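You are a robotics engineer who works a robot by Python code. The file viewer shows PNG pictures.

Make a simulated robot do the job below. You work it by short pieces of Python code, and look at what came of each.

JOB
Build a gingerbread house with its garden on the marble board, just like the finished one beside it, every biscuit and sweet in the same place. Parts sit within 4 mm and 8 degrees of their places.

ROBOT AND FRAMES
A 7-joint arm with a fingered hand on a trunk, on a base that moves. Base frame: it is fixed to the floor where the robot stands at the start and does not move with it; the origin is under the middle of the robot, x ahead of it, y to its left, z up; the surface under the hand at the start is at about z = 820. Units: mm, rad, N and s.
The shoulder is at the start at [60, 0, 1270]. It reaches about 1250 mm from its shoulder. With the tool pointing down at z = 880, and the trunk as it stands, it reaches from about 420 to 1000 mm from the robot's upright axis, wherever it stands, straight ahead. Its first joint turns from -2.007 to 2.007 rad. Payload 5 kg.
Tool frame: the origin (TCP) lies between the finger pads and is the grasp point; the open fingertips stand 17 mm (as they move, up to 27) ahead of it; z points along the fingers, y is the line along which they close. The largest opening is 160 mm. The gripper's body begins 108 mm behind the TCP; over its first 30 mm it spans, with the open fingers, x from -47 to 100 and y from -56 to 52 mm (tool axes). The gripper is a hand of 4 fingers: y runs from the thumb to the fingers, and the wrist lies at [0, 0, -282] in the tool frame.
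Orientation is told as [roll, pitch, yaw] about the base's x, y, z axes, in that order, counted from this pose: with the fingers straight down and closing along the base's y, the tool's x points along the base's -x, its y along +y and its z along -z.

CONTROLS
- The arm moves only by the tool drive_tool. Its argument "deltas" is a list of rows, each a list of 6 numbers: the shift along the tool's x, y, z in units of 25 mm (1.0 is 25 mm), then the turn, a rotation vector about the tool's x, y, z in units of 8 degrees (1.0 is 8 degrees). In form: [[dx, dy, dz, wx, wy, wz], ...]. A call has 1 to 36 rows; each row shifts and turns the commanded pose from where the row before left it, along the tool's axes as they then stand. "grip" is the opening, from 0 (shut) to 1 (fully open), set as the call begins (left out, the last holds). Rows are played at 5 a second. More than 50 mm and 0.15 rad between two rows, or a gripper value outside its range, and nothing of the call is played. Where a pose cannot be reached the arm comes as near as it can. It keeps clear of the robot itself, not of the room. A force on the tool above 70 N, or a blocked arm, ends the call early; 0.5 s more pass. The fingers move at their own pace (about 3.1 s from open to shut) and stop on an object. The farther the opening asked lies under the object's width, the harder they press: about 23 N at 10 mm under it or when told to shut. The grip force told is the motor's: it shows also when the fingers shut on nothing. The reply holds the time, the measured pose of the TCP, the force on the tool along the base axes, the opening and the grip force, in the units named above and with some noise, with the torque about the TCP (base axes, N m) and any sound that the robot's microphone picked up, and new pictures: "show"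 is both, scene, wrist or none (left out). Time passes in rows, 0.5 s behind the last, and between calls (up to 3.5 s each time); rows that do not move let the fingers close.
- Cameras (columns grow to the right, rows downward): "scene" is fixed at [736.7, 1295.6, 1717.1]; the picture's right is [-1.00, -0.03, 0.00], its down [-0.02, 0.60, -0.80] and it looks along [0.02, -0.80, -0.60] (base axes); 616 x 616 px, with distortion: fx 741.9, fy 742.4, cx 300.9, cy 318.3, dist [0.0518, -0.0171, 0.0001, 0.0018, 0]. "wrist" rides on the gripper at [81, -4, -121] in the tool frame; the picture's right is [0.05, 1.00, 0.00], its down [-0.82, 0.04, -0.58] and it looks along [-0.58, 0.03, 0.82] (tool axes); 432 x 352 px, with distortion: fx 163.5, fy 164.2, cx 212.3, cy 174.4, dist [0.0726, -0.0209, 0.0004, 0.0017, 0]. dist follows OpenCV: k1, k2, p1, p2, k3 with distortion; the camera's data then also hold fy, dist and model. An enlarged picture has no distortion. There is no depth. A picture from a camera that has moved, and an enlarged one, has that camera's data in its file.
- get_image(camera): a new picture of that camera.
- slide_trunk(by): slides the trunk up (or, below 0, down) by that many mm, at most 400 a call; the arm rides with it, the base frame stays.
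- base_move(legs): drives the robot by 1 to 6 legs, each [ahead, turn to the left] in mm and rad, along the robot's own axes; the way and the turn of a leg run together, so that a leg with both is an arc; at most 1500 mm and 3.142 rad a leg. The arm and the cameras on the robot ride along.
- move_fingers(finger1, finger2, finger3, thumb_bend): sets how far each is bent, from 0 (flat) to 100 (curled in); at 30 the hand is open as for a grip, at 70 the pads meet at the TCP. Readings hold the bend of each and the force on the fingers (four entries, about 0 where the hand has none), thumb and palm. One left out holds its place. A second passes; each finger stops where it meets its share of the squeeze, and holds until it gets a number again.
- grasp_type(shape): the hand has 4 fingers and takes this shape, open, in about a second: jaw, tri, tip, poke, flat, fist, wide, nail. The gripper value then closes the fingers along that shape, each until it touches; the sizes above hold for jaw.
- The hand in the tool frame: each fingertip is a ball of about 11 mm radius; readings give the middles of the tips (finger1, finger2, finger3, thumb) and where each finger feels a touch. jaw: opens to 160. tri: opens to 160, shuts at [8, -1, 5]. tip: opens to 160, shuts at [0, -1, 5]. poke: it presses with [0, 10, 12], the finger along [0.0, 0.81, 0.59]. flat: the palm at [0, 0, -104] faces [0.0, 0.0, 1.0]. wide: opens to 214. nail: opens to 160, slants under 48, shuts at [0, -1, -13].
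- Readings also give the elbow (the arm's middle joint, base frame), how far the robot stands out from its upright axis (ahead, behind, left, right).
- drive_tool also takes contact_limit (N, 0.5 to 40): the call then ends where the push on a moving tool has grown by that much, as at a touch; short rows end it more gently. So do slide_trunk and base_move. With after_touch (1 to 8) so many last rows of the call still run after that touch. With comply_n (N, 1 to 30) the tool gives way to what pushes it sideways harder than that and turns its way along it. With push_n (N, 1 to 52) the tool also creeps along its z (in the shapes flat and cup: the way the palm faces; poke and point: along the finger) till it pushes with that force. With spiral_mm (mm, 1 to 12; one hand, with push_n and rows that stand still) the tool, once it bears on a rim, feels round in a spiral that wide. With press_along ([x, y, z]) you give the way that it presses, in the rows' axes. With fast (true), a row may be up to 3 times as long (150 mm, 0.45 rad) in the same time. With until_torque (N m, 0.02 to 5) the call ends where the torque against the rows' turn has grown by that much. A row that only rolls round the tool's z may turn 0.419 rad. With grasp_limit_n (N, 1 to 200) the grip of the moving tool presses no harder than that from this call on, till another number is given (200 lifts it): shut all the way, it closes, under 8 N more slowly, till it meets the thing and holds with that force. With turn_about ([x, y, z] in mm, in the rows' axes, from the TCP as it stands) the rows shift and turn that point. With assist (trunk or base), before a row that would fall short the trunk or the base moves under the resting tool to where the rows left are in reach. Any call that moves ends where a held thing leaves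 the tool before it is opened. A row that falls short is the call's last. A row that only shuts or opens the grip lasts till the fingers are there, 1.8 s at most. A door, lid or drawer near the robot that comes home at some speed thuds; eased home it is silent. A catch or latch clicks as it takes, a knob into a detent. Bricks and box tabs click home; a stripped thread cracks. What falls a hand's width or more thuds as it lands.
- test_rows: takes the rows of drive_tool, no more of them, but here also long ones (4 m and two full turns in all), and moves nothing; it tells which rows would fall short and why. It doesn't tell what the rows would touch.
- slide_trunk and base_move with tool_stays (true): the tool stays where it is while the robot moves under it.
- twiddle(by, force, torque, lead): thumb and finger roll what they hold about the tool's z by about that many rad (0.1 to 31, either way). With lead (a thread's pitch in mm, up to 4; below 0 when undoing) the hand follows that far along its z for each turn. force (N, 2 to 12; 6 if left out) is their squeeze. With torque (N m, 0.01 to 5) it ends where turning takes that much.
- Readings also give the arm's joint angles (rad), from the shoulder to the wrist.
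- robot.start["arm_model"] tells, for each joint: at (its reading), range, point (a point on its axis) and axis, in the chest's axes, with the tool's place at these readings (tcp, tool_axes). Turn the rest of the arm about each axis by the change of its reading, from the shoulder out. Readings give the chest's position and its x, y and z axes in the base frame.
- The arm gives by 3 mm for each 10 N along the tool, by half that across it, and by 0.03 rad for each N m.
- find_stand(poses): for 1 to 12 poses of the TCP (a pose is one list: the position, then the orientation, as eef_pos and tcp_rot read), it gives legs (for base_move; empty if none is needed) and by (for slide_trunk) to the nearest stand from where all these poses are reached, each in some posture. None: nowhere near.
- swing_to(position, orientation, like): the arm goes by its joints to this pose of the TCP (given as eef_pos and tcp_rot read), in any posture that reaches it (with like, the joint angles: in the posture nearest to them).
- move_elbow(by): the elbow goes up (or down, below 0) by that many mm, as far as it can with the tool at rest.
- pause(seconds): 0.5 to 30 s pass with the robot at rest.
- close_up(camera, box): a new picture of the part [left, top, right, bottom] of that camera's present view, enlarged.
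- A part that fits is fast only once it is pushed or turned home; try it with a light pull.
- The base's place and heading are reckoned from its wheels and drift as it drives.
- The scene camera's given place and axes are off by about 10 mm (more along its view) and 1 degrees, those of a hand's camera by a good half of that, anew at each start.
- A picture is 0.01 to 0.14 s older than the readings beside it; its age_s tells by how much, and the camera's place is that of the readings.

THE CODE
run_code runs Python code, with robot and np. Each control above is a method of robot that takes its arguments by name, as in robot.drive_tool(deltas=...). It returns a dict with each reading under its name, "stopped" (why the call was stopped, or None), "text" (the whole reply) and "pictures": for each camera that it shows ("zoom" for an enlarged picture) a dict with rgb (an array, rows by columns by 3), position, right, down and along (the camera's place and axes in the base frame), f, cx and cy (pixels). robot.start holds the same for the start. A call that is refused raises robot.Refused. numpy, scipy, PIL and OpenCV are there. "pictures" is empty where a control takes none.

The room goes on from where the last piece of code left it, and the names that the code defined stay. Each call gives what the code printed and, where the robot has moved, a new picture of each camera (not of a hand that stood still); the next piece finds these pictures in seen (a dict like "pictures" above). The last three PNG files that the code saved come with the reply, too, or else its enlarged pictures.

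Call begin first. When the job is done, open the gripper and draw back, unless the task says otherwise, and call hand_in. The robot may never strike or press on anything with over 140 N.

Request:
begin()

```text
The code runs in /workdir/runs/start0.
clock: 0.0
eef_pos: [633.9, -160.3, 1133.6]
tcp_rot: [-0.001, 0.002, -0.001]
force: [-0.3, 0.3, -0.6]
wrist_torque: [0.02, -0.01, -0.03]
grip_width: 160.0
gripper_force: 0.1
shape: jaw
bend: [30.0, 30.0, 30.0, 30.0]
finger forces: [0.0, 0.0, 0.0, 0.0, 0.0, 0.0]
fingertips: [[29.9, 90.3, 7.2], [-0.2, 91.2, 7.5], [-30.3, 90.0, 7.0], [0.8, -92.4, 4.6]]
joint angles: [0.559, 0.429, 0.353, 1.946, -0.201, 0.799, -1.665]
elbow: [275.4, -112.3, 1705.3]
trunk travel left (down, up): [-625.0, 365.0]
robot x, y, heading: [0.5, -0.3, -0.0]
stands out: [691.0, 310.0, 350.0, 350.0]
chest position: [0.9, -0.0, 1269.6]
chest axes: [[1.0, 0.0, -0.0001], [0.0, 1.0, 0.0], [0.0001, 0.0, 1.0]]
at 0 s; pictures: scene, wrist
```

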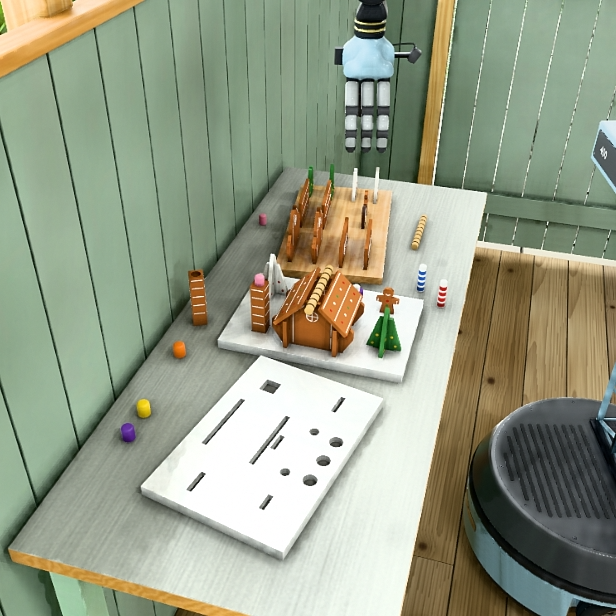

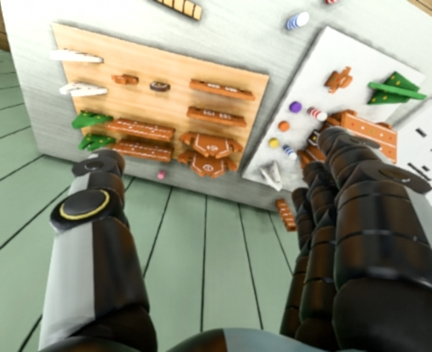

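```python
import numpy as np, cv2
from PIL import Image
print(robot.start.keys())
for k,v in robot.start.items():
    if k not in('pictures','text'): print(k,v)
for k,v in robot.start['pictures'].items():
    print(k,{a:b for a,b in v.items() if a!='rgb'})
r=robot.close_up(camera='scene',box=[210,230,440,400])
r=robot.close_up(camera='scene',box=[250,140,450,300])
r=robot.close_up(camera='scene',box=[110,330,400,570])
print(r['text']); print({a:b for a,b in r['pictures']['zoom'].items() if a!='rgb'}, r['pictures']['zoom']['rgb'].shape)
```

```text
dict_keys(['stopped', 'text', 'clock', 'eef_pos', 'tcp_rot', 'force', 'wrist_torque', 'grip_width', 'gripper_force', 'shape', 'bend', 'finger forces', 'fingertips', 'joint angles', 'elbow', 'trunk travel left (down, up)', 'robot x, y, heading', 'stands out', 'chest position', 'chest axes', 'pictures', 'arm_model'])
stopped None
clock 0.0
eef_pos [633.9, -160.3, 1133.6]
tcp_rot [-0.001, 0.002, -0.001]
force [-0.3, 0.3, -0.6]
wrist_torque [0.02, -0.01, -0.03]
grip_width 160.0
gripper_force 0.1
shape jaw
bend [30.0, 30.0, 30.0, 30.0]
finger forces [0.0, 0.0, 0.0, 0.0, 0.0, 0.0]
fingertips [[29.9, 90.3, 7.2], [-0.2, 91.2, 7.5], [-30.3, 90.0, 7.0], [0.8, -92.4, 4.6]]
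joint angles [0.559, 0.429, 0.353, 1.946, -0.201, 0.799, -1.665]
elbow [275.4, -112.3, 1705.3]
trunk travel left (down, up) [-625.0, 365.0]
robot x, y, heading [0.5, -0.3, -0.0]
stands out [691.0, 310.0, 350.0, 350.0]
chest position [0.9, -0.0, 1269.6]
chest axes [[1.0, 0.0, -0.0001], [0.0, 1.0, 0.0], [0.0001, 0.0, 1.0]]
arm_model {'at': [0.5592, 0.43005, 0.35291, 1.94639, -0.20141, 0.79901, -1.66557], 'range': [[-1.95477, 1.95477], [-0.31416, 2.70526], [-2.56563, 2.56563], [0.03491, 2.56563], [-2.86234, 2.86234], [-2.00713, 2.00713], [-3.00197, 3.00197]], 'point': [[59.9, 0.0, -99.9], [59.9, 0.0, 0.1], [112.8, -33.1, 136.2], [275.4, -117.3, 437.0], [409.2, -138.6, 364.5], [632.8, -159.7, 146.0], [632.8, -159.6, 76.0]], 'axis': [[0.0001, 0.0, -1.0], [0.5305, 0.8477, 0.0], [0.3533, -0.2211, 0.909], [0.2314, 0.9621, 0.1441], [0.7136, -0.0672, -0.6973], [0.0945, 0.9955, 0.0007], [0.0003, 0.0007, -1.0]], 'slides': [False, False, False, False, False, False, False], 'tcp': [632.9, -159.5, -135.8], 'tool_axes': [[-1.0, -0.0001, -0.0003], [-0.0001, 1.0, 0.0007], [0.0003, 0.0007, -1.0]]}
scene {'position': array([ 736.7, 1295.6, 1717.1]), 'right': array([-0.9995, -0.0301,  0.    ]), 'down': array([-0.018 ,  0.5971, -0.802 ]), 'along': array([ 0.0242, -0.8016, -0.5974]), 'f': 741.9, 'cx': 300.9, 'cy': 318.3, 'fy': 742.4, 'dist': array([ 0.0518, -0.0171,  0.0001,  0.0018,  0.    ]), 'model': 'radial', 'age_s': 0.055}
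wrist {'position': array([ 552.1, -163.8, 1253.2]), 'right': array([-5.120e-02,  9.987e-01, -4.000e-04]), 'down': array([0.8154, 0.042 , 0.5773]), 'along': array([ 0.5766,  0.0292, -0.8165]), 'f': 163.5, 'cx': 212.3, 'cy': 174.4, 'fy': 164.2, 'dist': array([ 0.0726, -0.0209,  0.0004,  0.0017,  0.    ]), 'model': 'radial', 'age_s': 0.056}
2.13 times; it has an f, cx and cy of its own
{'position': array([ 736.7, 1295.6, 1717.1]), 'right': array([-0.9995, -0.0301,  0.    ]), 'down': array([-0.018 ,  0.5971, -0.802 ]), 'along': array([ 0.0242, -0.8016, -0.5974]), 'f': 1579.0, 'cx': 405.4, 'cy': 29.3, 'age_s': 0.055} (616, 616, 3)
at 0 s; pictures: 002_zoom.png, 003_zoom.png, 004_zoom.png
```

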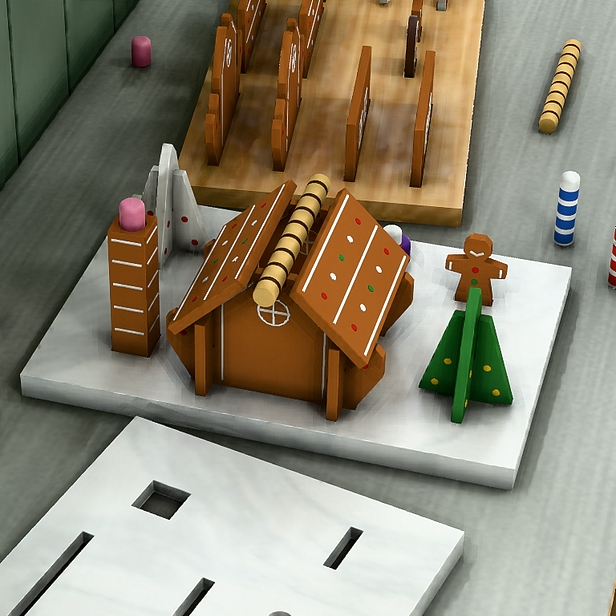

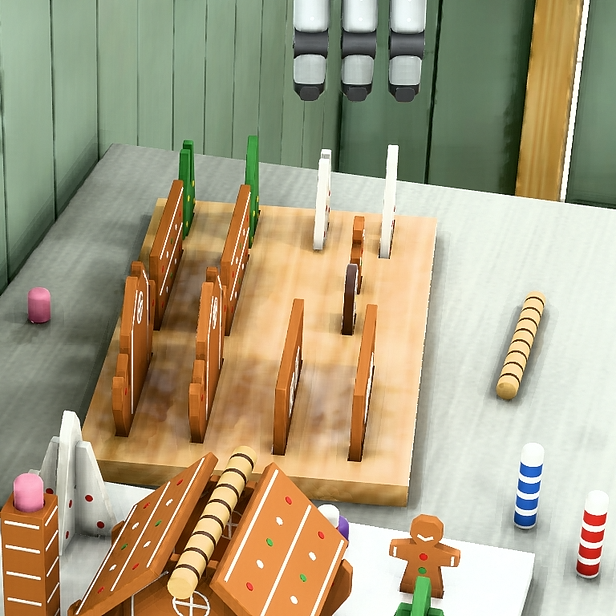

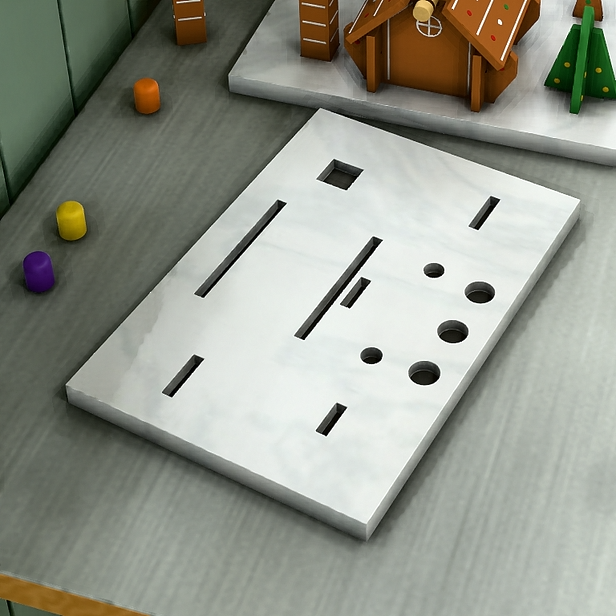

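```python
import time, os, pickle
lib = r'''
import numpy as np, cv2, time, pickle, os
from PIL import Image
from scipy.spatial.transform import Rotation as Rot
R0=np.diag([-1.,1,-1])
def rpy2R(r): return Rot.from_euler('xyz',r).as_matrix()@R0
def R2rpy(R): return Rot.from_matrix(R@R0).as_euler('xyz')
def Rz(a): return Rot.from_euler('z',a,degrees=True).as_matrix()
def Ry(a): return Rot.from_euler('y',a,degrees=True).as_matrix()
def Rx(a): return Rot.from_euler('x',a,degrees=True).as_matrix()
def A(*x): return np.array(x,float) if len(x)>1 else np.array(x[0],float)
def camK(p):
    return np.array([[p['f'],0,p['cx']],[0,p.get('fy',p['f']),p['cy']],[0,0,1.]])
def camR(p):
    M=np.array([p['right'],p['down'],p['along']],float)
    u,s,v=np.linalg.svd(M); return u@v
def ray(p,uv):
    d=p.get('dist'); 
    pt=cv2.undistortPoints(np.array(uv,float).reshape(-1,1,2),camK(p),None if d is None else np.array(d,float)).reshape(-1,2)
    v=np.c_[pt,np.ones(len(pt))]@camR(p)
    v/=np.linalg.norm(v,axis=1)[:,None]
    return v if np.ndim(uv)>1 else v[0]
def onz(p,uv,z):
    v=ray(p,uv); o=np.array(p['position'],float)
    return o+v*((z-o[2])/v[...,2])[...,None]
def proj(p,X):
    X=np.array(X,float); Xc=(X.reshape(-1,3)-p['position'])@camR(p).T
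    d=p.get('dist')
    uv,_=cv2.projectPoints(Xc,np.zeros(3),np.zeros(3),camK(p),None if d is None else np.array(d,float))
    uv=uv.reshape(-1,2)
    return uv if X.ndim>1 else uv[0]
def tri(obs):
    M=np.zeros((3,3)); b=np.zeros(3); L=[]
    for p,uv in obs:
        v=ray(p,uv); P=np.eye(3)-np.outer(v,v); M+=P; b+=P@np.array(p['position'],float); L.append((P,np.array(p['position'],float)))
    X=np.linalg.solve(M,b)
    return X,[round(float(np.linalg.norm(P@(X-o))),1) for P,o in L]
'''
open('lib.py','w').write(lib); exec(lib)
sc=robot.start['pictures']['scene']
for n,uv,z in [('empty',(261,356),835),('empty',(383,401),835),('empty',(283,552),835),('empty',(141,486),835),('model',(218,341),835),('model',(402,375),835),('model',(424,304),835),('rack',(275,262),835),('rack',(382,277),835),('rack',(392,191),835),('rack',(302,185),835),('tab',(8,549),820),('tab',(287,168),820),('tab',(487,194),820),('tab',(408,612),820),('purple',(128,437),820),('chim',(199,322),820),('roll',(419,233),828)]:
    print(n,onz(sc,uv,z).round(0))
r=robot.close_up(camera='wrist',box=[40,10,290,200])
r=robot.close_up(camera='wrist',box=[230,0,432,200])
print({a:b for a,b in r['pictures']['zoom'].items() if a!='rgb'}, r['pictures']['zoom']['rgb'].shape)
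```

```text
empty [843. 232. 835.]
empty [623. 347. 835.]
empty [781. 658. 835.]
empty [1003.  546.  835.]
model [929. 189. 835.]
model [585. 277. 835.]
model [523.  56. 835.]
rack [836. -95. 835.]
rack [603. -42. 835.]
rack [ 554. -444.  835.]
rack [ 787. -471.  835.]
tab [1172.  651.  820.]
tab [ 833. -604.  820.]
tab [ 307. -462.  820.]
tab [613. 733. 820.]
purple [1050.  430.  820.]
chim [977. 110. 820.]
roll [ 504. -243.  828.]
{'position': array([ 552.1, -163.8, 1253.2]), 'right': array([-5.120e-02,  9.987e-01, -4.000e-04]), 'down': array([0.8154, 0.042 , 0.5773]), 'along': array([ 0.5766,  0.0292, -0.8165]), 'f': 298.9, 'cx': 48.0, 'cy': 302.9, 'age_s': 0.056} (349, 432, 3)
at 0 s; pictures: 005_zoom.png, 006_zoom.png
```

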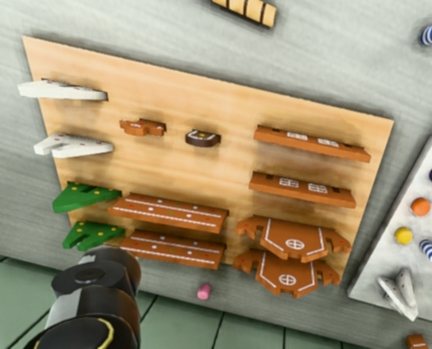

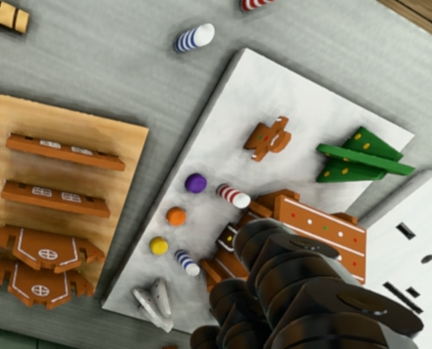

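```python
lib2 = r'''
S={'last':robot.start}
LOG=[]
def upd(r,quiet=False):
    S['last']=r; LOG.append({k:v for k,v in r.items() if k!='pictures'})
    if not quiet: show(r)
    return r
def show(r):
    print('t',r.get('clock'),'p',r['eef_pos'],'rpy',np.degrees(r['tcp_rot']).round(2),'F',r['force'],'w',r['grip_width'],'gf',r['gripper_force'],'STOP:' +str(r['stopped']) if r['stopped'] else '', [ (k,r[k]) for k in r if 'sound' in k or 'heard' in k])
def pose():
    r=S['last']; return A(r['eef_pos']),rpy2R(r['tcp_rot'])
def mkrows(p0,Ra,way,step=30,astep=7.5):
    rows=[]; p=p0.copy(); R=Ra.copy()
    for (p1,R1) in way:
        p1=A(p1); R1=R if R1 is None else R1
        rv=Rot.from_matrix(R.T@R1).as_rotvec()
        n=int(max(1,np.ceil(np.linalg.norm(p1-p)/step-1e-6),np.ceil(np.degrees(np.linalg.norm(rv))/astep-1e-6)))
        dp=(p1-p)/n; dR=Rot.from_rotvec(rv/n).as_matrix()
        for i in range(n):
            rows.append(list(R.T@dp/25)+list(np.degrees(rv/n)/8)); R=R@dR; p=p+dp
    return [[float(x) for x in r] for r in rows]
'''
open('lib2.py','w').write(lib2); exec(lib2)
ps=[[1050,430,850,0,0,-0.25],[760,-420,900,0,0,-0.25],[977,110,900,0,0,-0.25],[504,-243,830,0,0,-0.25],[900,560,880,0,0,-0.6],[500,30,860,0,0,-0.25],[760,-420,1050,0,0,-0.25],[1050,430,1000,0,0,-0.25]]
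r=robot.find_stand(poses=ps); print(r['text'])
r=robot.close_up(camera='scene',box=[0,250,250,616])
r=robot.close_up(camera='scene',box=[380,300,616,616])
```

```text
legs: [[0.0, 0.464], [335.4, 0.0], [0.0, -0.464]]
by: 200.0
at 0 s; pictures: scene, wrist, 008_zoom.png, 009_zoom.png
```

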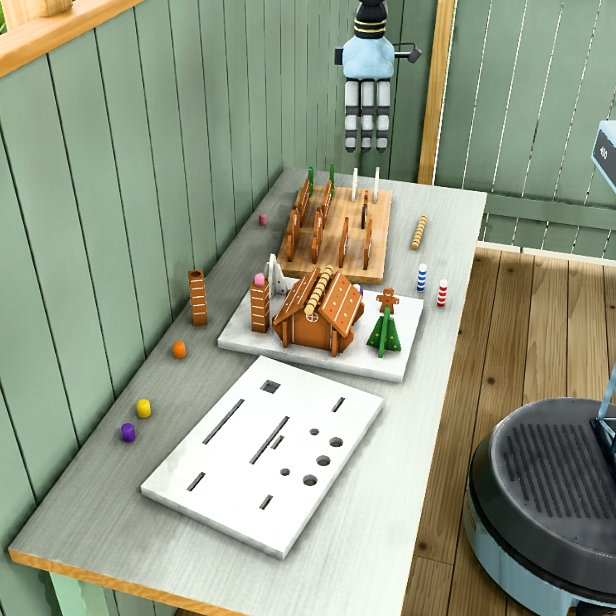

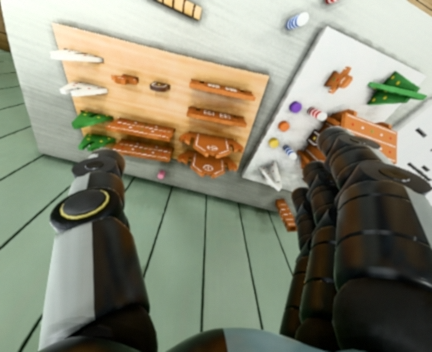

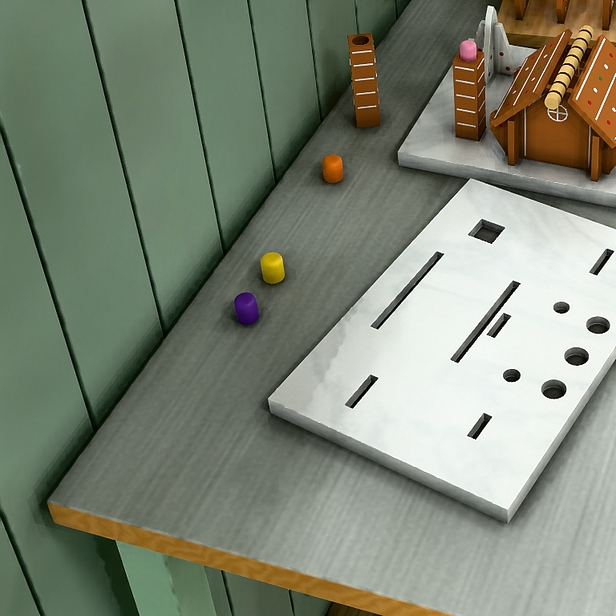

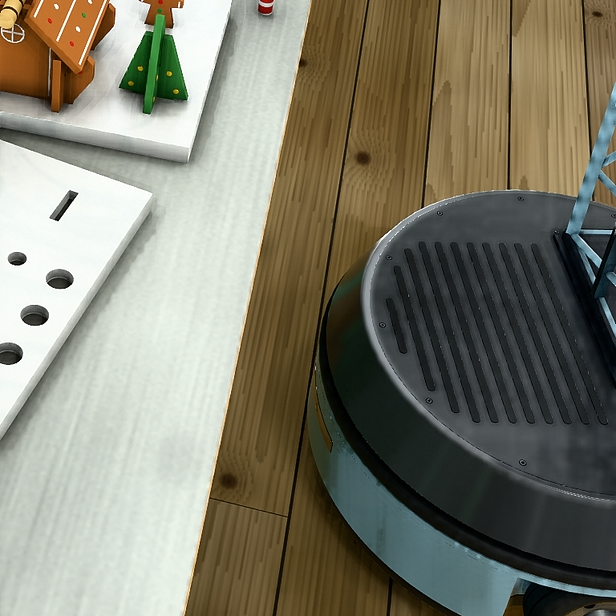

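```python
t=time.time()
P=[]
for i in range(6):
    r=robot.get_image(camera='wrist'); p=r['pictures']['wrist']; print(p['position'],p['along'],p['right'],p['age_s'])
print(r.keys(), time.time()-t)
t=time.time()
r=robot.close_up(camera='wrist',box=[0,0,144,117]); print({a:b for a,b in r['pictures']['zoom'].items() if a!='rgb'}, r['pictures']['zoom']['rgb'].shape,time.time()-t, r.keys())
r=robot.close_up(camera='wrist',box=[144,0,288,117]); print({a:b for a,b in r['pictures']['zoom'].items() if a!='rgb'}, r['pictures']['zoom']['rgb'].shape)
r=robot.close_up(camera='wrist',box=[180,120,252,179]); print({a:b for a,b in r['pictures']['zoom'].items() if a!='rgb'}, r['pictures']['zoom']['rgb'].shape)
for i in range(5):
    r=robot.pause(seconds=0.5); show(r)
print(r['text'])
print(os.listdir('.'))
```

```text
[ 552.1 -163.8 1253.2] [ 0.5766  0.0292 -0.8165] [-5.120e-02  9.987e-01 -4.000e-04] 0.056
[ 552.1 -163.8 1253.2] [ 0.5766  0.0292 -0.8165] [-5.120e-02  9.987e-01 -4.000e-04] 0.056
[ 552.1 -163.8 1253.2] [ 0.5766  0.0292 -0.8165] [-5.120e-02  9.987e-01 -4.000e-04] 0.056
[ 552.1 -163.8 1253.2] [ 0.5766  0.0292 -0.8165] [-5.120e-02  9.987e-01 -4.000e-04] 0.056
[ 552.1 -163.8 1253.2] [ 0.5766  0.0292 -0.8165] [-5.120e-02  9.987e-01 -4.000e-04] 0.056
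[ 552.1 -163.8 1253.2] [ 0.5766  0.0292 -0.8165] [-5.120e-02  9.987e-01 -4.000e-04] 0.056
dict_keys(['stopped', 'text', 'taken', 'pictures']) 2.835338592529297
{'position': array([ 552.1, -163.8, 1253.2]), 'right': array([-5.120e-02,  9.987e-01, -4.000e-04]), 'down': array([0.8154, 0.042 , 0.5773]), 'along': array([ 0.5766,  0.0292, -0.8165]), 'f': 506.9, 'cx': 633.7, 'cy': 516.9, 'age_s': 0.056} (349, 432, 3) 0.41315412521362305 dict_keys(['stopped', 'text', '3.10 times; it has an f, cx and cy of its own', 'pictures'])
{'position': array([ 552.1, -163.8, 1253.2]), 'right': array([-5.120e-02,  9.987e-01, -4.000e-04]), 'down': array([0.8154, 0.042 , 0.5773]), 'along': array([ 0.5766,  0.0292, -0.8165]), 'f': 500.2, 'cx': 205.7, 'cy': 512.8, 'age_s': 0.056} (349, 432, 3)
{'position': array([ 552.1, -163.8, 1253.2]), 'right': array([-5.120e-02,  9.987e-01, -4.000e-04]), 'down': array([0.8154, 0.042 , 0.5773]), 'along': array([ 0.5766,  0.0292, -0.8165]), 'f': 978.8, 'cx': 194.4, 'cy': 322.1, 'age_s': 0.056} (349, 432, 3)
t 0.5 p [633.9, -160.3, 1133.6] rpy [-0.06  0.11 -0.06] F [0.1, 0.4, 0.0] w 160.0 gf 0.1  []
t 1.0 p [633.9, -160.3, 1133.6] rpy [-0.06  0.11 -0.06] F [0.4, -0.3, -0.4] w 160.0 gf 0.2  []
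t 1.5 p [633.9, -160.3, 1133.6] rpy [-0.06  0.11 -0.06] F [-0.2, -0.2, 0.5] w 160.0 gf 0.0  []
t 2.0 p [633.9, -160.3, 1133.6] rpy [-0.06  0.11 -0.06] F [-0.1, -0.4, 0.1] w 160.0 gf 0.0  []
t 2.5 p [633.9, -160.3, 1133.6] rpy [-0.06  0.11 -0.06] F [0.7, 0.1, 0.1] w 160.0 gf 0.0  []
clock: 2.5
eef_pos: [633.9, -160.3, 1133.6]
tcp_rot: [-0.001, 0.002, -0.001]
force: [0.7, 0.1, 0.1]
mean force: [-0.43, 0.17, 0.44]
wrist_torque: [-0.04, -0.03, -0.02]
grip_width: 160.0
gripper_force: 0.0
shape: jaw
bend: [30.0, 30.0, 30.0, 30.0]
finger forces: [0.1, 0.0, 0.0, 0.0, 0.0, 0.0]
fingertips: [[29.9, 90.3, 7.2], [-0.2, 91.2, 7.5], [-30.3, 90.0, 7.0], [0.8, -92.4, 4.6]]
joint angles: [0.559, 0.429, 0.353, 1.946, -0.201, 0.799, -1.665]
elbow: [275.4, -112.3, 1705.3]
trunk travel left (down, up): [-625.0, 365.0]
robot x, y, heading: [0.5, -0.3, -0.0]
stands out: [691.0, 310.0, 350.0, 350.0]
chest position: [0.9, -0.0, 1269.6]
chest axes: [[1.0, 0.0, -0.0001], [0.0, 1.0, 0.0], [0.0001, 0.0, 1.0]]
['now.json', '.link', '.new', '.mark', '.shown', 'lib.py', 'lib2.py', 'printed.txt', 'pics']
at 3 s; pictures: scene, wrist, 017_zoom.png, 018_zoom.png, 019_zoom.png
```

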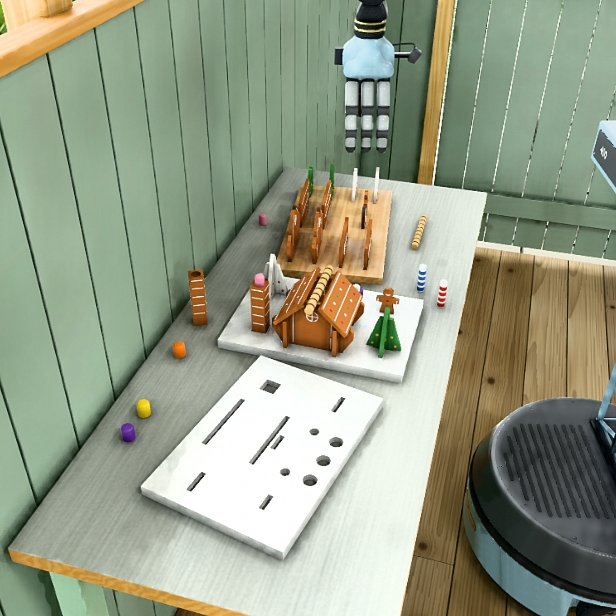

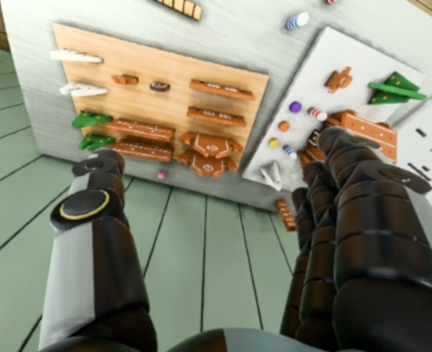

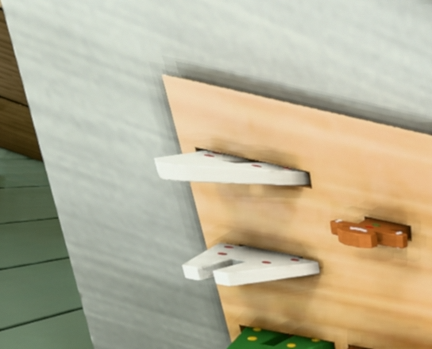

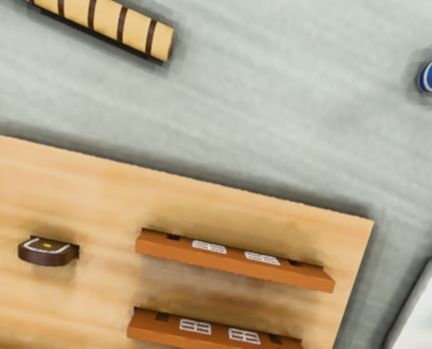

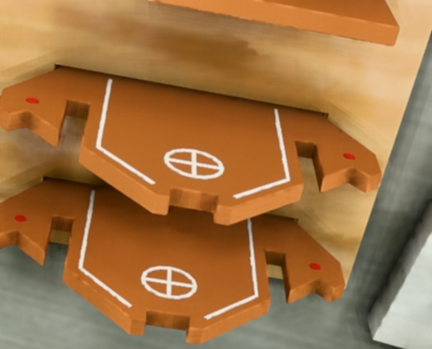

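```python
r=upd(robot.base_move(legs=[[0,0.755],[233,0],[0,-0.755]])); print(r['text'])
lib3=r'''
IM={}
def hires(cam='wrist',box=None,k=3,name=None,save=False):
    """tiled, undistorted picture of a box of the camera's view, k times enlarged"""
    base=robot.get_image(camera=cam)['pictures'][cam]
    H,W=base['rgb'].shape[:2]
    if box is None: box=[0,0,W,H]
    l,t,rr,b=box
    tw,th=W/k,H/k
    nx=int(np.ceil((rr-l-4)/(tw-4)-1e-6)); ny=int(np.ceil((b-t-4)/(th-4)-1e-6))
    xs=np.linspace(l,rr-tw,nx) if nx>1 else [min(max(0,(l+rr-tw)/2),W-tw)]
    ys=np.linspace(t,b-th,ny) if ny>1 else [min(max(0,(t+b-th)/2),H-th)]
    tiles=[]
    for y in ys:
        for x in xs:
            z=robot.close_up(camera=cam,box=[int(round(x)),int(round(y)),int(round(x+tw)),int(round(y+th))])['pictures']['zoom']; tiles.append(z)
    f=base['f']*k
    lo=np.min([[(0-z['cx'])/z['f'],(0-z['cy'])/z['f']] for z in tiles],0)
    hi=np.max([[(z['rgb'].shape[1]-1-z['cx'])/z['f'],(z['rgb'].shape[0]-1-z['cy'])/z['f']] for z in tiles],0)
    cx,cy=np.round(-lo*f); w,h=np.ceil((hi-lo)*f).astype(int)+1
    acc=np.zeros((h,w,3),np.float32); wt=np.zeros((h,w),np.float32)
    for z in tiles:
        s=f/z['f']; M=np.array([[s,0,cx-s*z['cx']],[0,s,cy-s*z['cy']]])
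        hh,ww=z['rgb'].shape[:2]
        m=np.minimum.outer(np.minimum(np.arange(hh),np.arange(hh)[::-1]),np.minimum(np.arange(ww),np.arange(ww)[::-1])).astype(np.float32)
        m=np.minimum(m,12)+0.01
        mm=cv2.warpAffine(m,M,(w,h),flags=cv2.INTER_LINEAR)
        acc+=cv2.warpAffine(z['rgb'].astype(np.float32),M,(w,h),flags=cv2.INTER_CUBIC,borderMode=cv2.BORDER_REPLICATE)*mm[...,None]; wt+=mm
    img=np.clip(acc/np.maximum(wt,1e-6)[...,None],0,255).astype(np.uint8)
    p={kk:tiles[0][kk] for kk in('position','right','down','along')}
    p.update(rgb=img,f=f,cx=float(cx),cy=float(cy),cam=cam,base=base,state={k:v for k,v in S['last'].items() if k!='pictures'},epoch=S.get('epoch',0))
    if name:
        IM[name]=p
        os.makedirs('st',exist_ok=True); pickle.dump(p,open('st/%s.pk'%name,'wb'))
        if save: Image.fromarray(img).save(name+'.png')
    return p
'''
open('lib3.py','w').write(lib3); exec(lib3)
```

```text
t 8.4 p [807.5, -16.8, 1133.6] rpy [ 0.06  0.   -0.8 ] F [0.2, -0.7, 0.1] w 160.0 gf 0.1  []
clock: 8.4
eef_pos: [807.5, -16.8, 1133.6]
tcp_rot: [0.001, 0.0, -0.014]
force: [0.2, -0.7, 0.1]
wrist_torque: [0.01, 0.01, 0.01]
grip_width: 160.0
gripper_force: 0.1
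shape: jaw
bend: [30.0, 30.0, 30.0, 30.0]
finger forces: [0.1, 0.0, 0.0, 0.1, 0.0, 0.0]
fingertips: [[29.9, 90.1, 5.7], [0.5, 89.5, 6.1], [-29.9, 89.8, 5.7], [0.8, -92.4, 4.6]]
joint angles: [0.56, 0.429, 0.353, 1.948, -0.201, 0.798, -1.667]
elbow: [453.2, 30.4, 1707.8]
trunk travel left (down, up): [-625.0, 365.0]
robot x, y, heading: [180.2, 150.2, -0.014]
stands out: [691.0, 310.0, 350.0, 350.0]
chest position: [176.7, 150.6, 1269.1]
chest axes: [[0.9999, -0.0132, -0.0001], [0.0132, 0.9999, -0.0002], [0.0001, 0.0002, 1.0]]
at 8 s; pictures: scene, wrist
```

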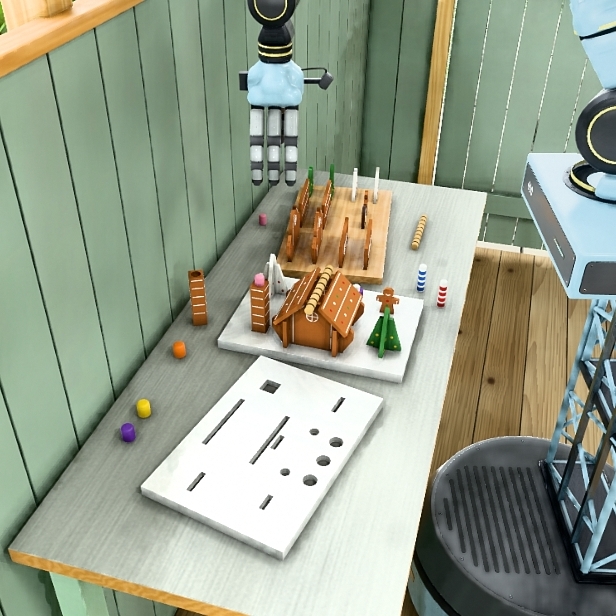

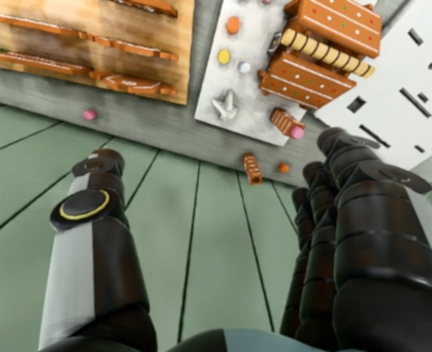

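```python
lib4=r'''
def go(p=None,R=None,via=None,step=30,astep=7.5,quiet=False,test=True,hold=0,**kw):
    p0,Ra=pose()
    way=list(via or [])+[(p0 if p is None else A(p),R)]
    rows=mkrows(p0,Ra,way,step,astep)+[[0.]*6]*hold
    out=None
    for i in range(0,len(rows),36):
        ch=rows[i:i+36]
        if test:
            t=robot.test_rows(deltas=ch)
            S['test']=t
            if not testok(t): raise RuntimeError('test_rows: '+t['text'])
        out=upd(robot.drive_tool(deltas=ch,**kw),quiet)
        if out['stopped']: break
    return out
def RR(yaw,tilt=0,roll=0):
    # tilt>0: fingers lean forward (toward the heading yaw)
    return Rz(yaw)@Ry(-tilt)@Rx(roll)@R0
'''
open('lib4.py','w').write(lib4); exec(lib4)
r=upd(robot.grasp_type(shape='wide')); print(r['fingertips'])
p0,Ra=pose()
t=robot.test_rows(deltas=mkrows(p0,Ra,[(A(650,130,1080),RR(-14))])); print(t)
t=robot.test_rows(deltas=mkrows(p0,Ra,[(A(650,130,1080),RR(150))])); print(t)
```

```text
t 9.3 p [807.6, -16.5, 1133.7] rpy [ 0.    0.06 -0.8 ] F [-0.9, -0.2, -1.0] w 212.4 gf 0.0  []
[[30.2, 118.1, -10.7], [0.3, 117.8, -10.1], [-29.6, 118.5, -9.9], [-0.2, -117.6, -15.6]]
{'stopped': None, 'text': 'every row is in reach\nfingertips at the last pose, as now bent (base frame): [[649.0, 251.0, 1091.0], [678.0, 244.0, 1091.0], [707.0, 237.0, 1091.0], [621.0, 15.0, 1095.0]]', 'every row is in reach': '', 'fingertips at the last pose, as now bent (base frame)': [[649.0, 251.0, 1091.0], [678.0, 244.0, 1091.0], [707.0, 237.0, 1091.0], [621.0, 15.0, 1095.0]], 'pictures': {}}
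{'stopped': None, 'text': 'every row is in reach\nfingertips at the last pose, as now bent (base frame): [[617.0, 12.0, 1089.0], [591.0, 27.0, 1089.0], [565.0, 42.0, 1089.0], [709.0, 231.0, 1095.0]]', 'every row is in reach': '', 'fingertips at the last pose, as now bent (base frame)': [[617.0, 12.0, 1089.0], [591.0, 27.0, 1089.0], [565.0, 42.0, 1089.0], [709.0, 231.0, 1095.0]], 'pictures': {}}
at 9 s; pictures: scene, wrist
```

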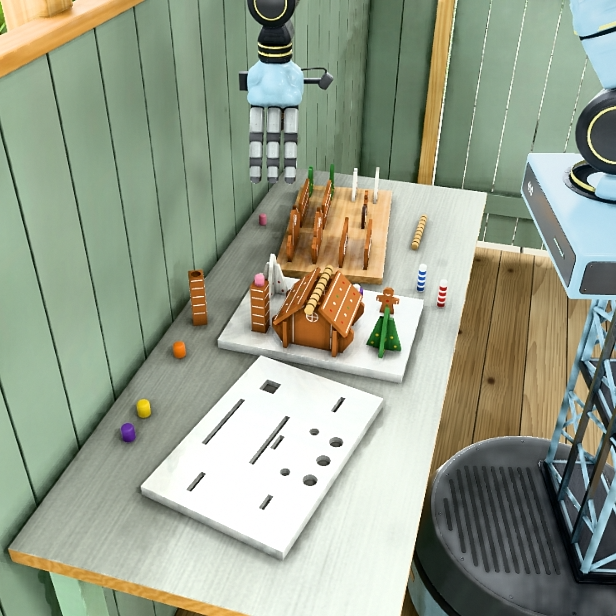

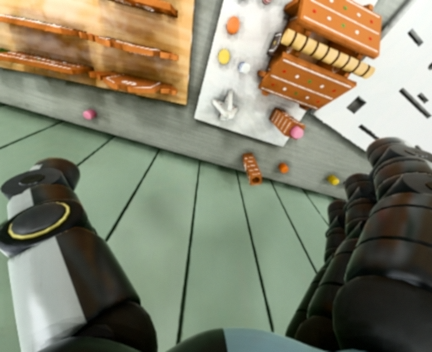

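```python
def testok(t): return t['text'].startswith('every row is in reach')
r=go([700,150,1060],RR(-14),hold=2); print(r['joint angles'],r['elbow'])
t=time.time()
p=hires('wrist',[60,0,372,230],k=3,name='m1',save=True); print(p['rgb'].shape,time.time()-t,p['position'])
```

```text
t 12.0 p [698.2, 150.6, 1061.1] rpy [  0.11  -0.29 -14.09] F [-0.3, 0.2, -0.4] w 212.4 gf 0.1  []
[0.264, 0.349, 0.307, 2.316, -0.216, 0.497, -1.119] [444.3, 106.5, 1721.5]
(668, 912, 3) 5.155080556869507 [ 618.5  165.5 1179.2]
at 12 s; pictures: scene, wrist, m1.png
```

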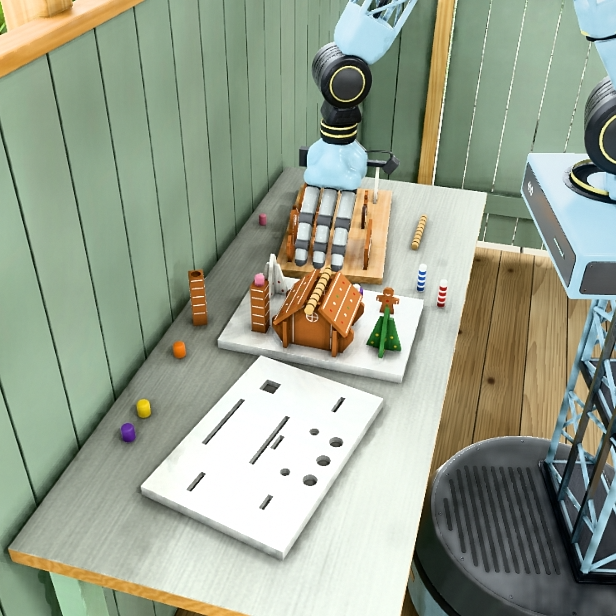

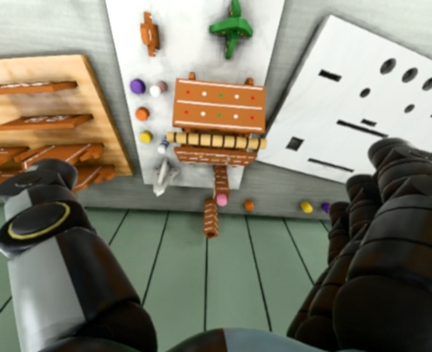

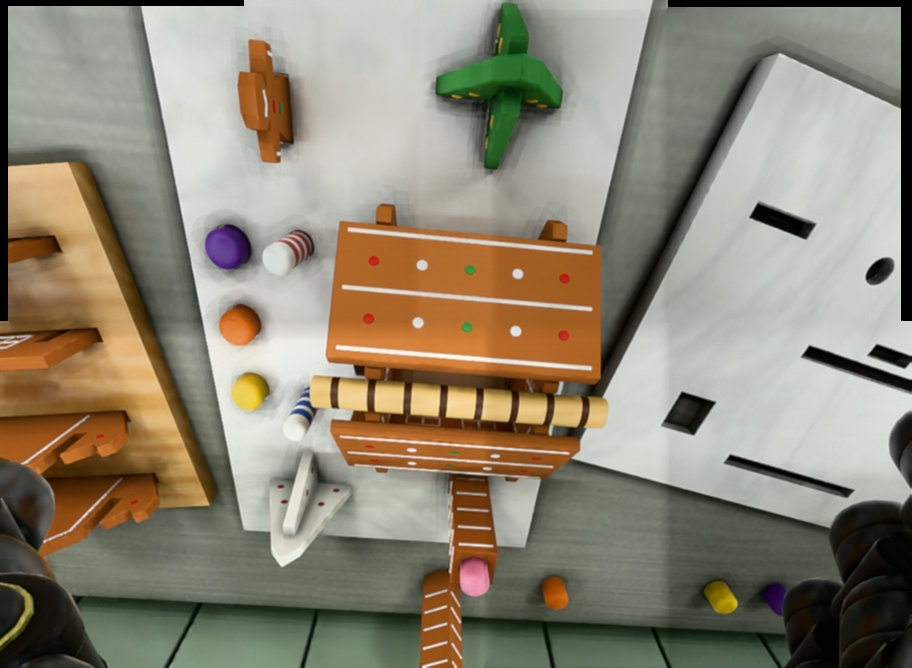

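```python
r=go([720,0,1040],RR(70,15),hold=2); print(r['joint angles'],r['elbow'])
p=hires('wrist',[60,0,372,230],k=3,name='m2',save=True)
r=go([780,130,1080],RR(20,0),hold=2); print(r['joint angles'],r['elbow'])
p=hires('wrist',[60,0,372,230],k=3,name='m3',save=True)
r=go([790,250,1050],RR(-104,5),hold=2); print(r['joint angles'],r['elbow'])
p=hires('wrist',[60,0,372,230],k=3,name='m4',save=True)
```

```text
t 15.2 p [721.9, -2.9, 1040.6] rpy [ 6.000e-02 -1.513e+01  7.007e+01] F [-0.9, -0.6, 0.4] w 212.4 gf 0.0  []
[1.194, 0.668, 0.923, 2.203, -0.483, 0.565, -2.772] [385.7, -146.5, 1647.0]
t 17.1 p [779.3, 133.7, 1080.1] rpy [-0.06  0.34 19.94] F [0.4, 0.2, -0.7] w 212.4 gf 0.1  []
[0.464, 0.466, 0.532, 2.107, -0.382, 0.668, -1.604] [474.1, 50.5, 1699.5]
t 21.1 p [791.2, 248.8, 1047.7] rpy [-6.0000e-02 -4.8100e+00 -1.0405e+02] F [0.6, -0.1, -0.3] w 212.4 gf 0.1  []
[-0.284, 0.506, -0.072, 2.044, -0.066, 0.632, 0.508] [506.0, 224.6, 1686.2]
at 21 s; pictures: scene, wrist, m2.png, m3.png, m4.png
```

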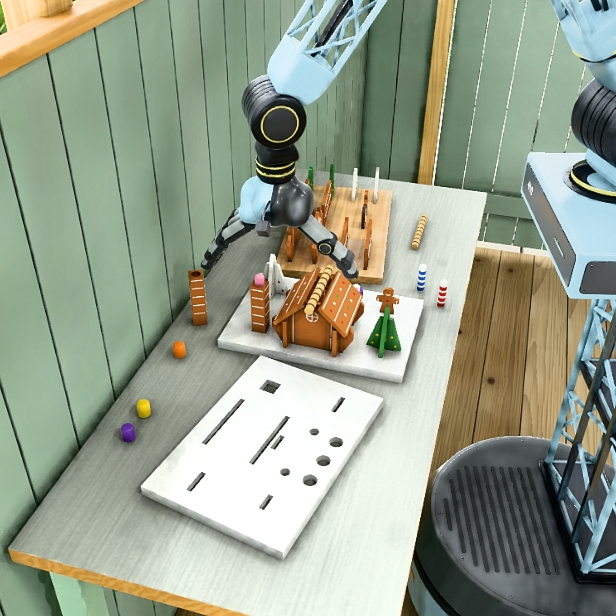

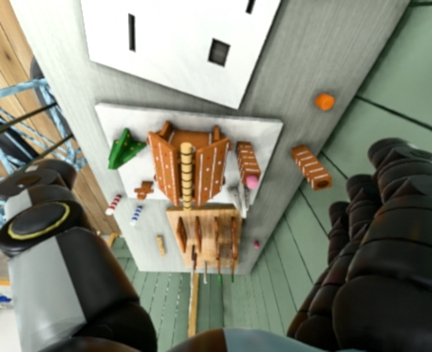

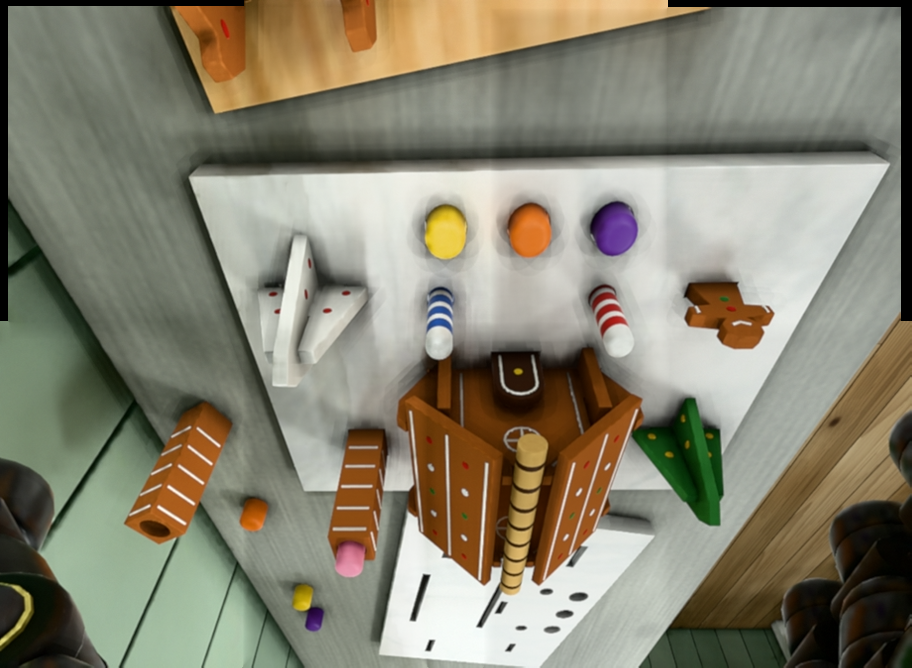

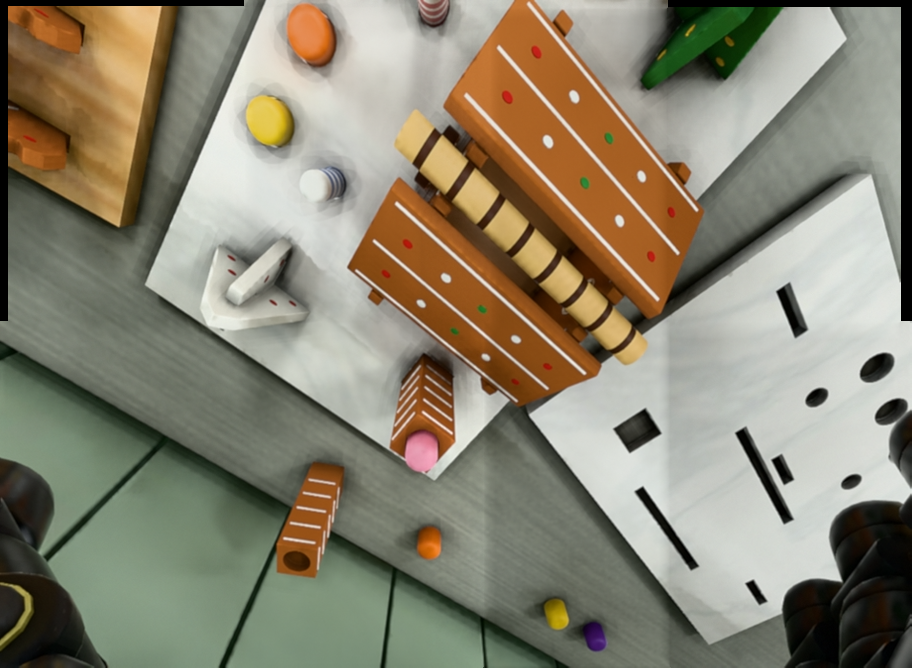

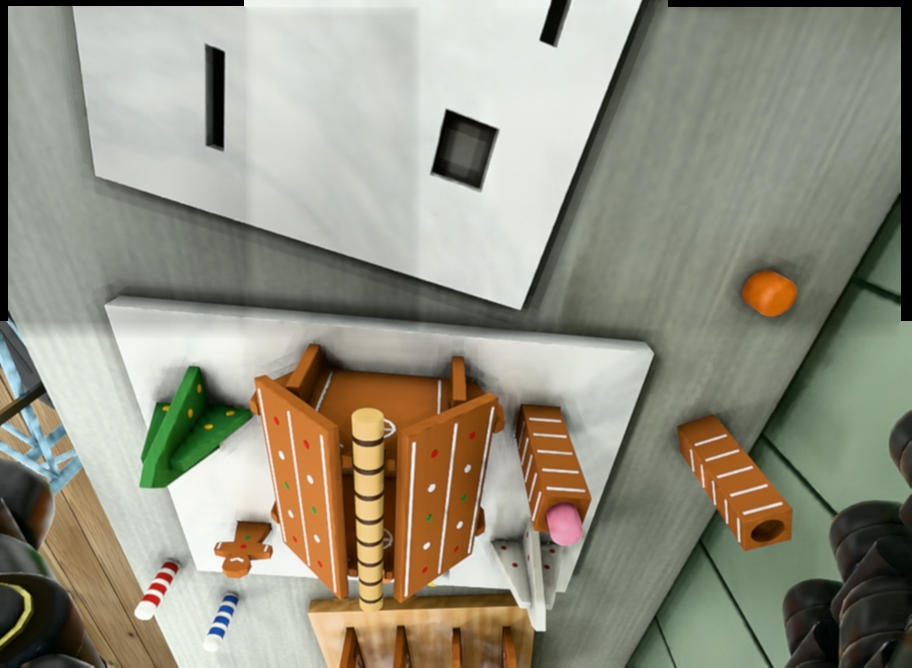

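```python
views=[('b1',[800,430,1000],RR(-117,0)),('b2',[810,440,1010],RR(-27,0)),('b3',[800,440,990],RR(55,0)),('b4',[880,400,1020],RR(-27,-18)),('b5',[790,440,1000],RR(-190,0))]
for n,p_,R_ in views[:3]:
    r=go(p_,R_,hold=2); print(r['joint angles'],r['elbow'])
    p=hires('wrist',[10,0,422,230],k=3,name=n,save=True)
```

```text
t 23.3 p [798.1, 429.0, 999.8] rpy [   0.29    0.   -116.83] F [-0.1, 0.2, 0.4] w 212.4 gf 0.1  []
[-0.52, 0.649, -0.061, 1.909, 0.065, 0.581, 0.874] [529.5, 310.7, 1640.4]
t 26.4 p [811.4, 439.7, 1009.4] rpy [  0.06  -0.06 -26.93] F [-0.1, 0.0, 0.1] w 212.4 gf 0.1  []
[-0.218, 0.682, 0.342, 1.861, -0.354, 0.658, -0.337] [570.4, 234.9, 1631.9]
t 29.0 p [799.6, 440.1, 990.1] rpy [ 0.34  0.17 55.  ] F [0.8, 0.6, -0.4] w 212.4 gf 0.0  []
[0.017, 0.796, 0.668, 1.887, -0.726, 0.726, -1.466] [619.0, 164.6, 1598.2]
at 29 s; pictures: scene, wrist, b1.png, b2.png, b3.png
```

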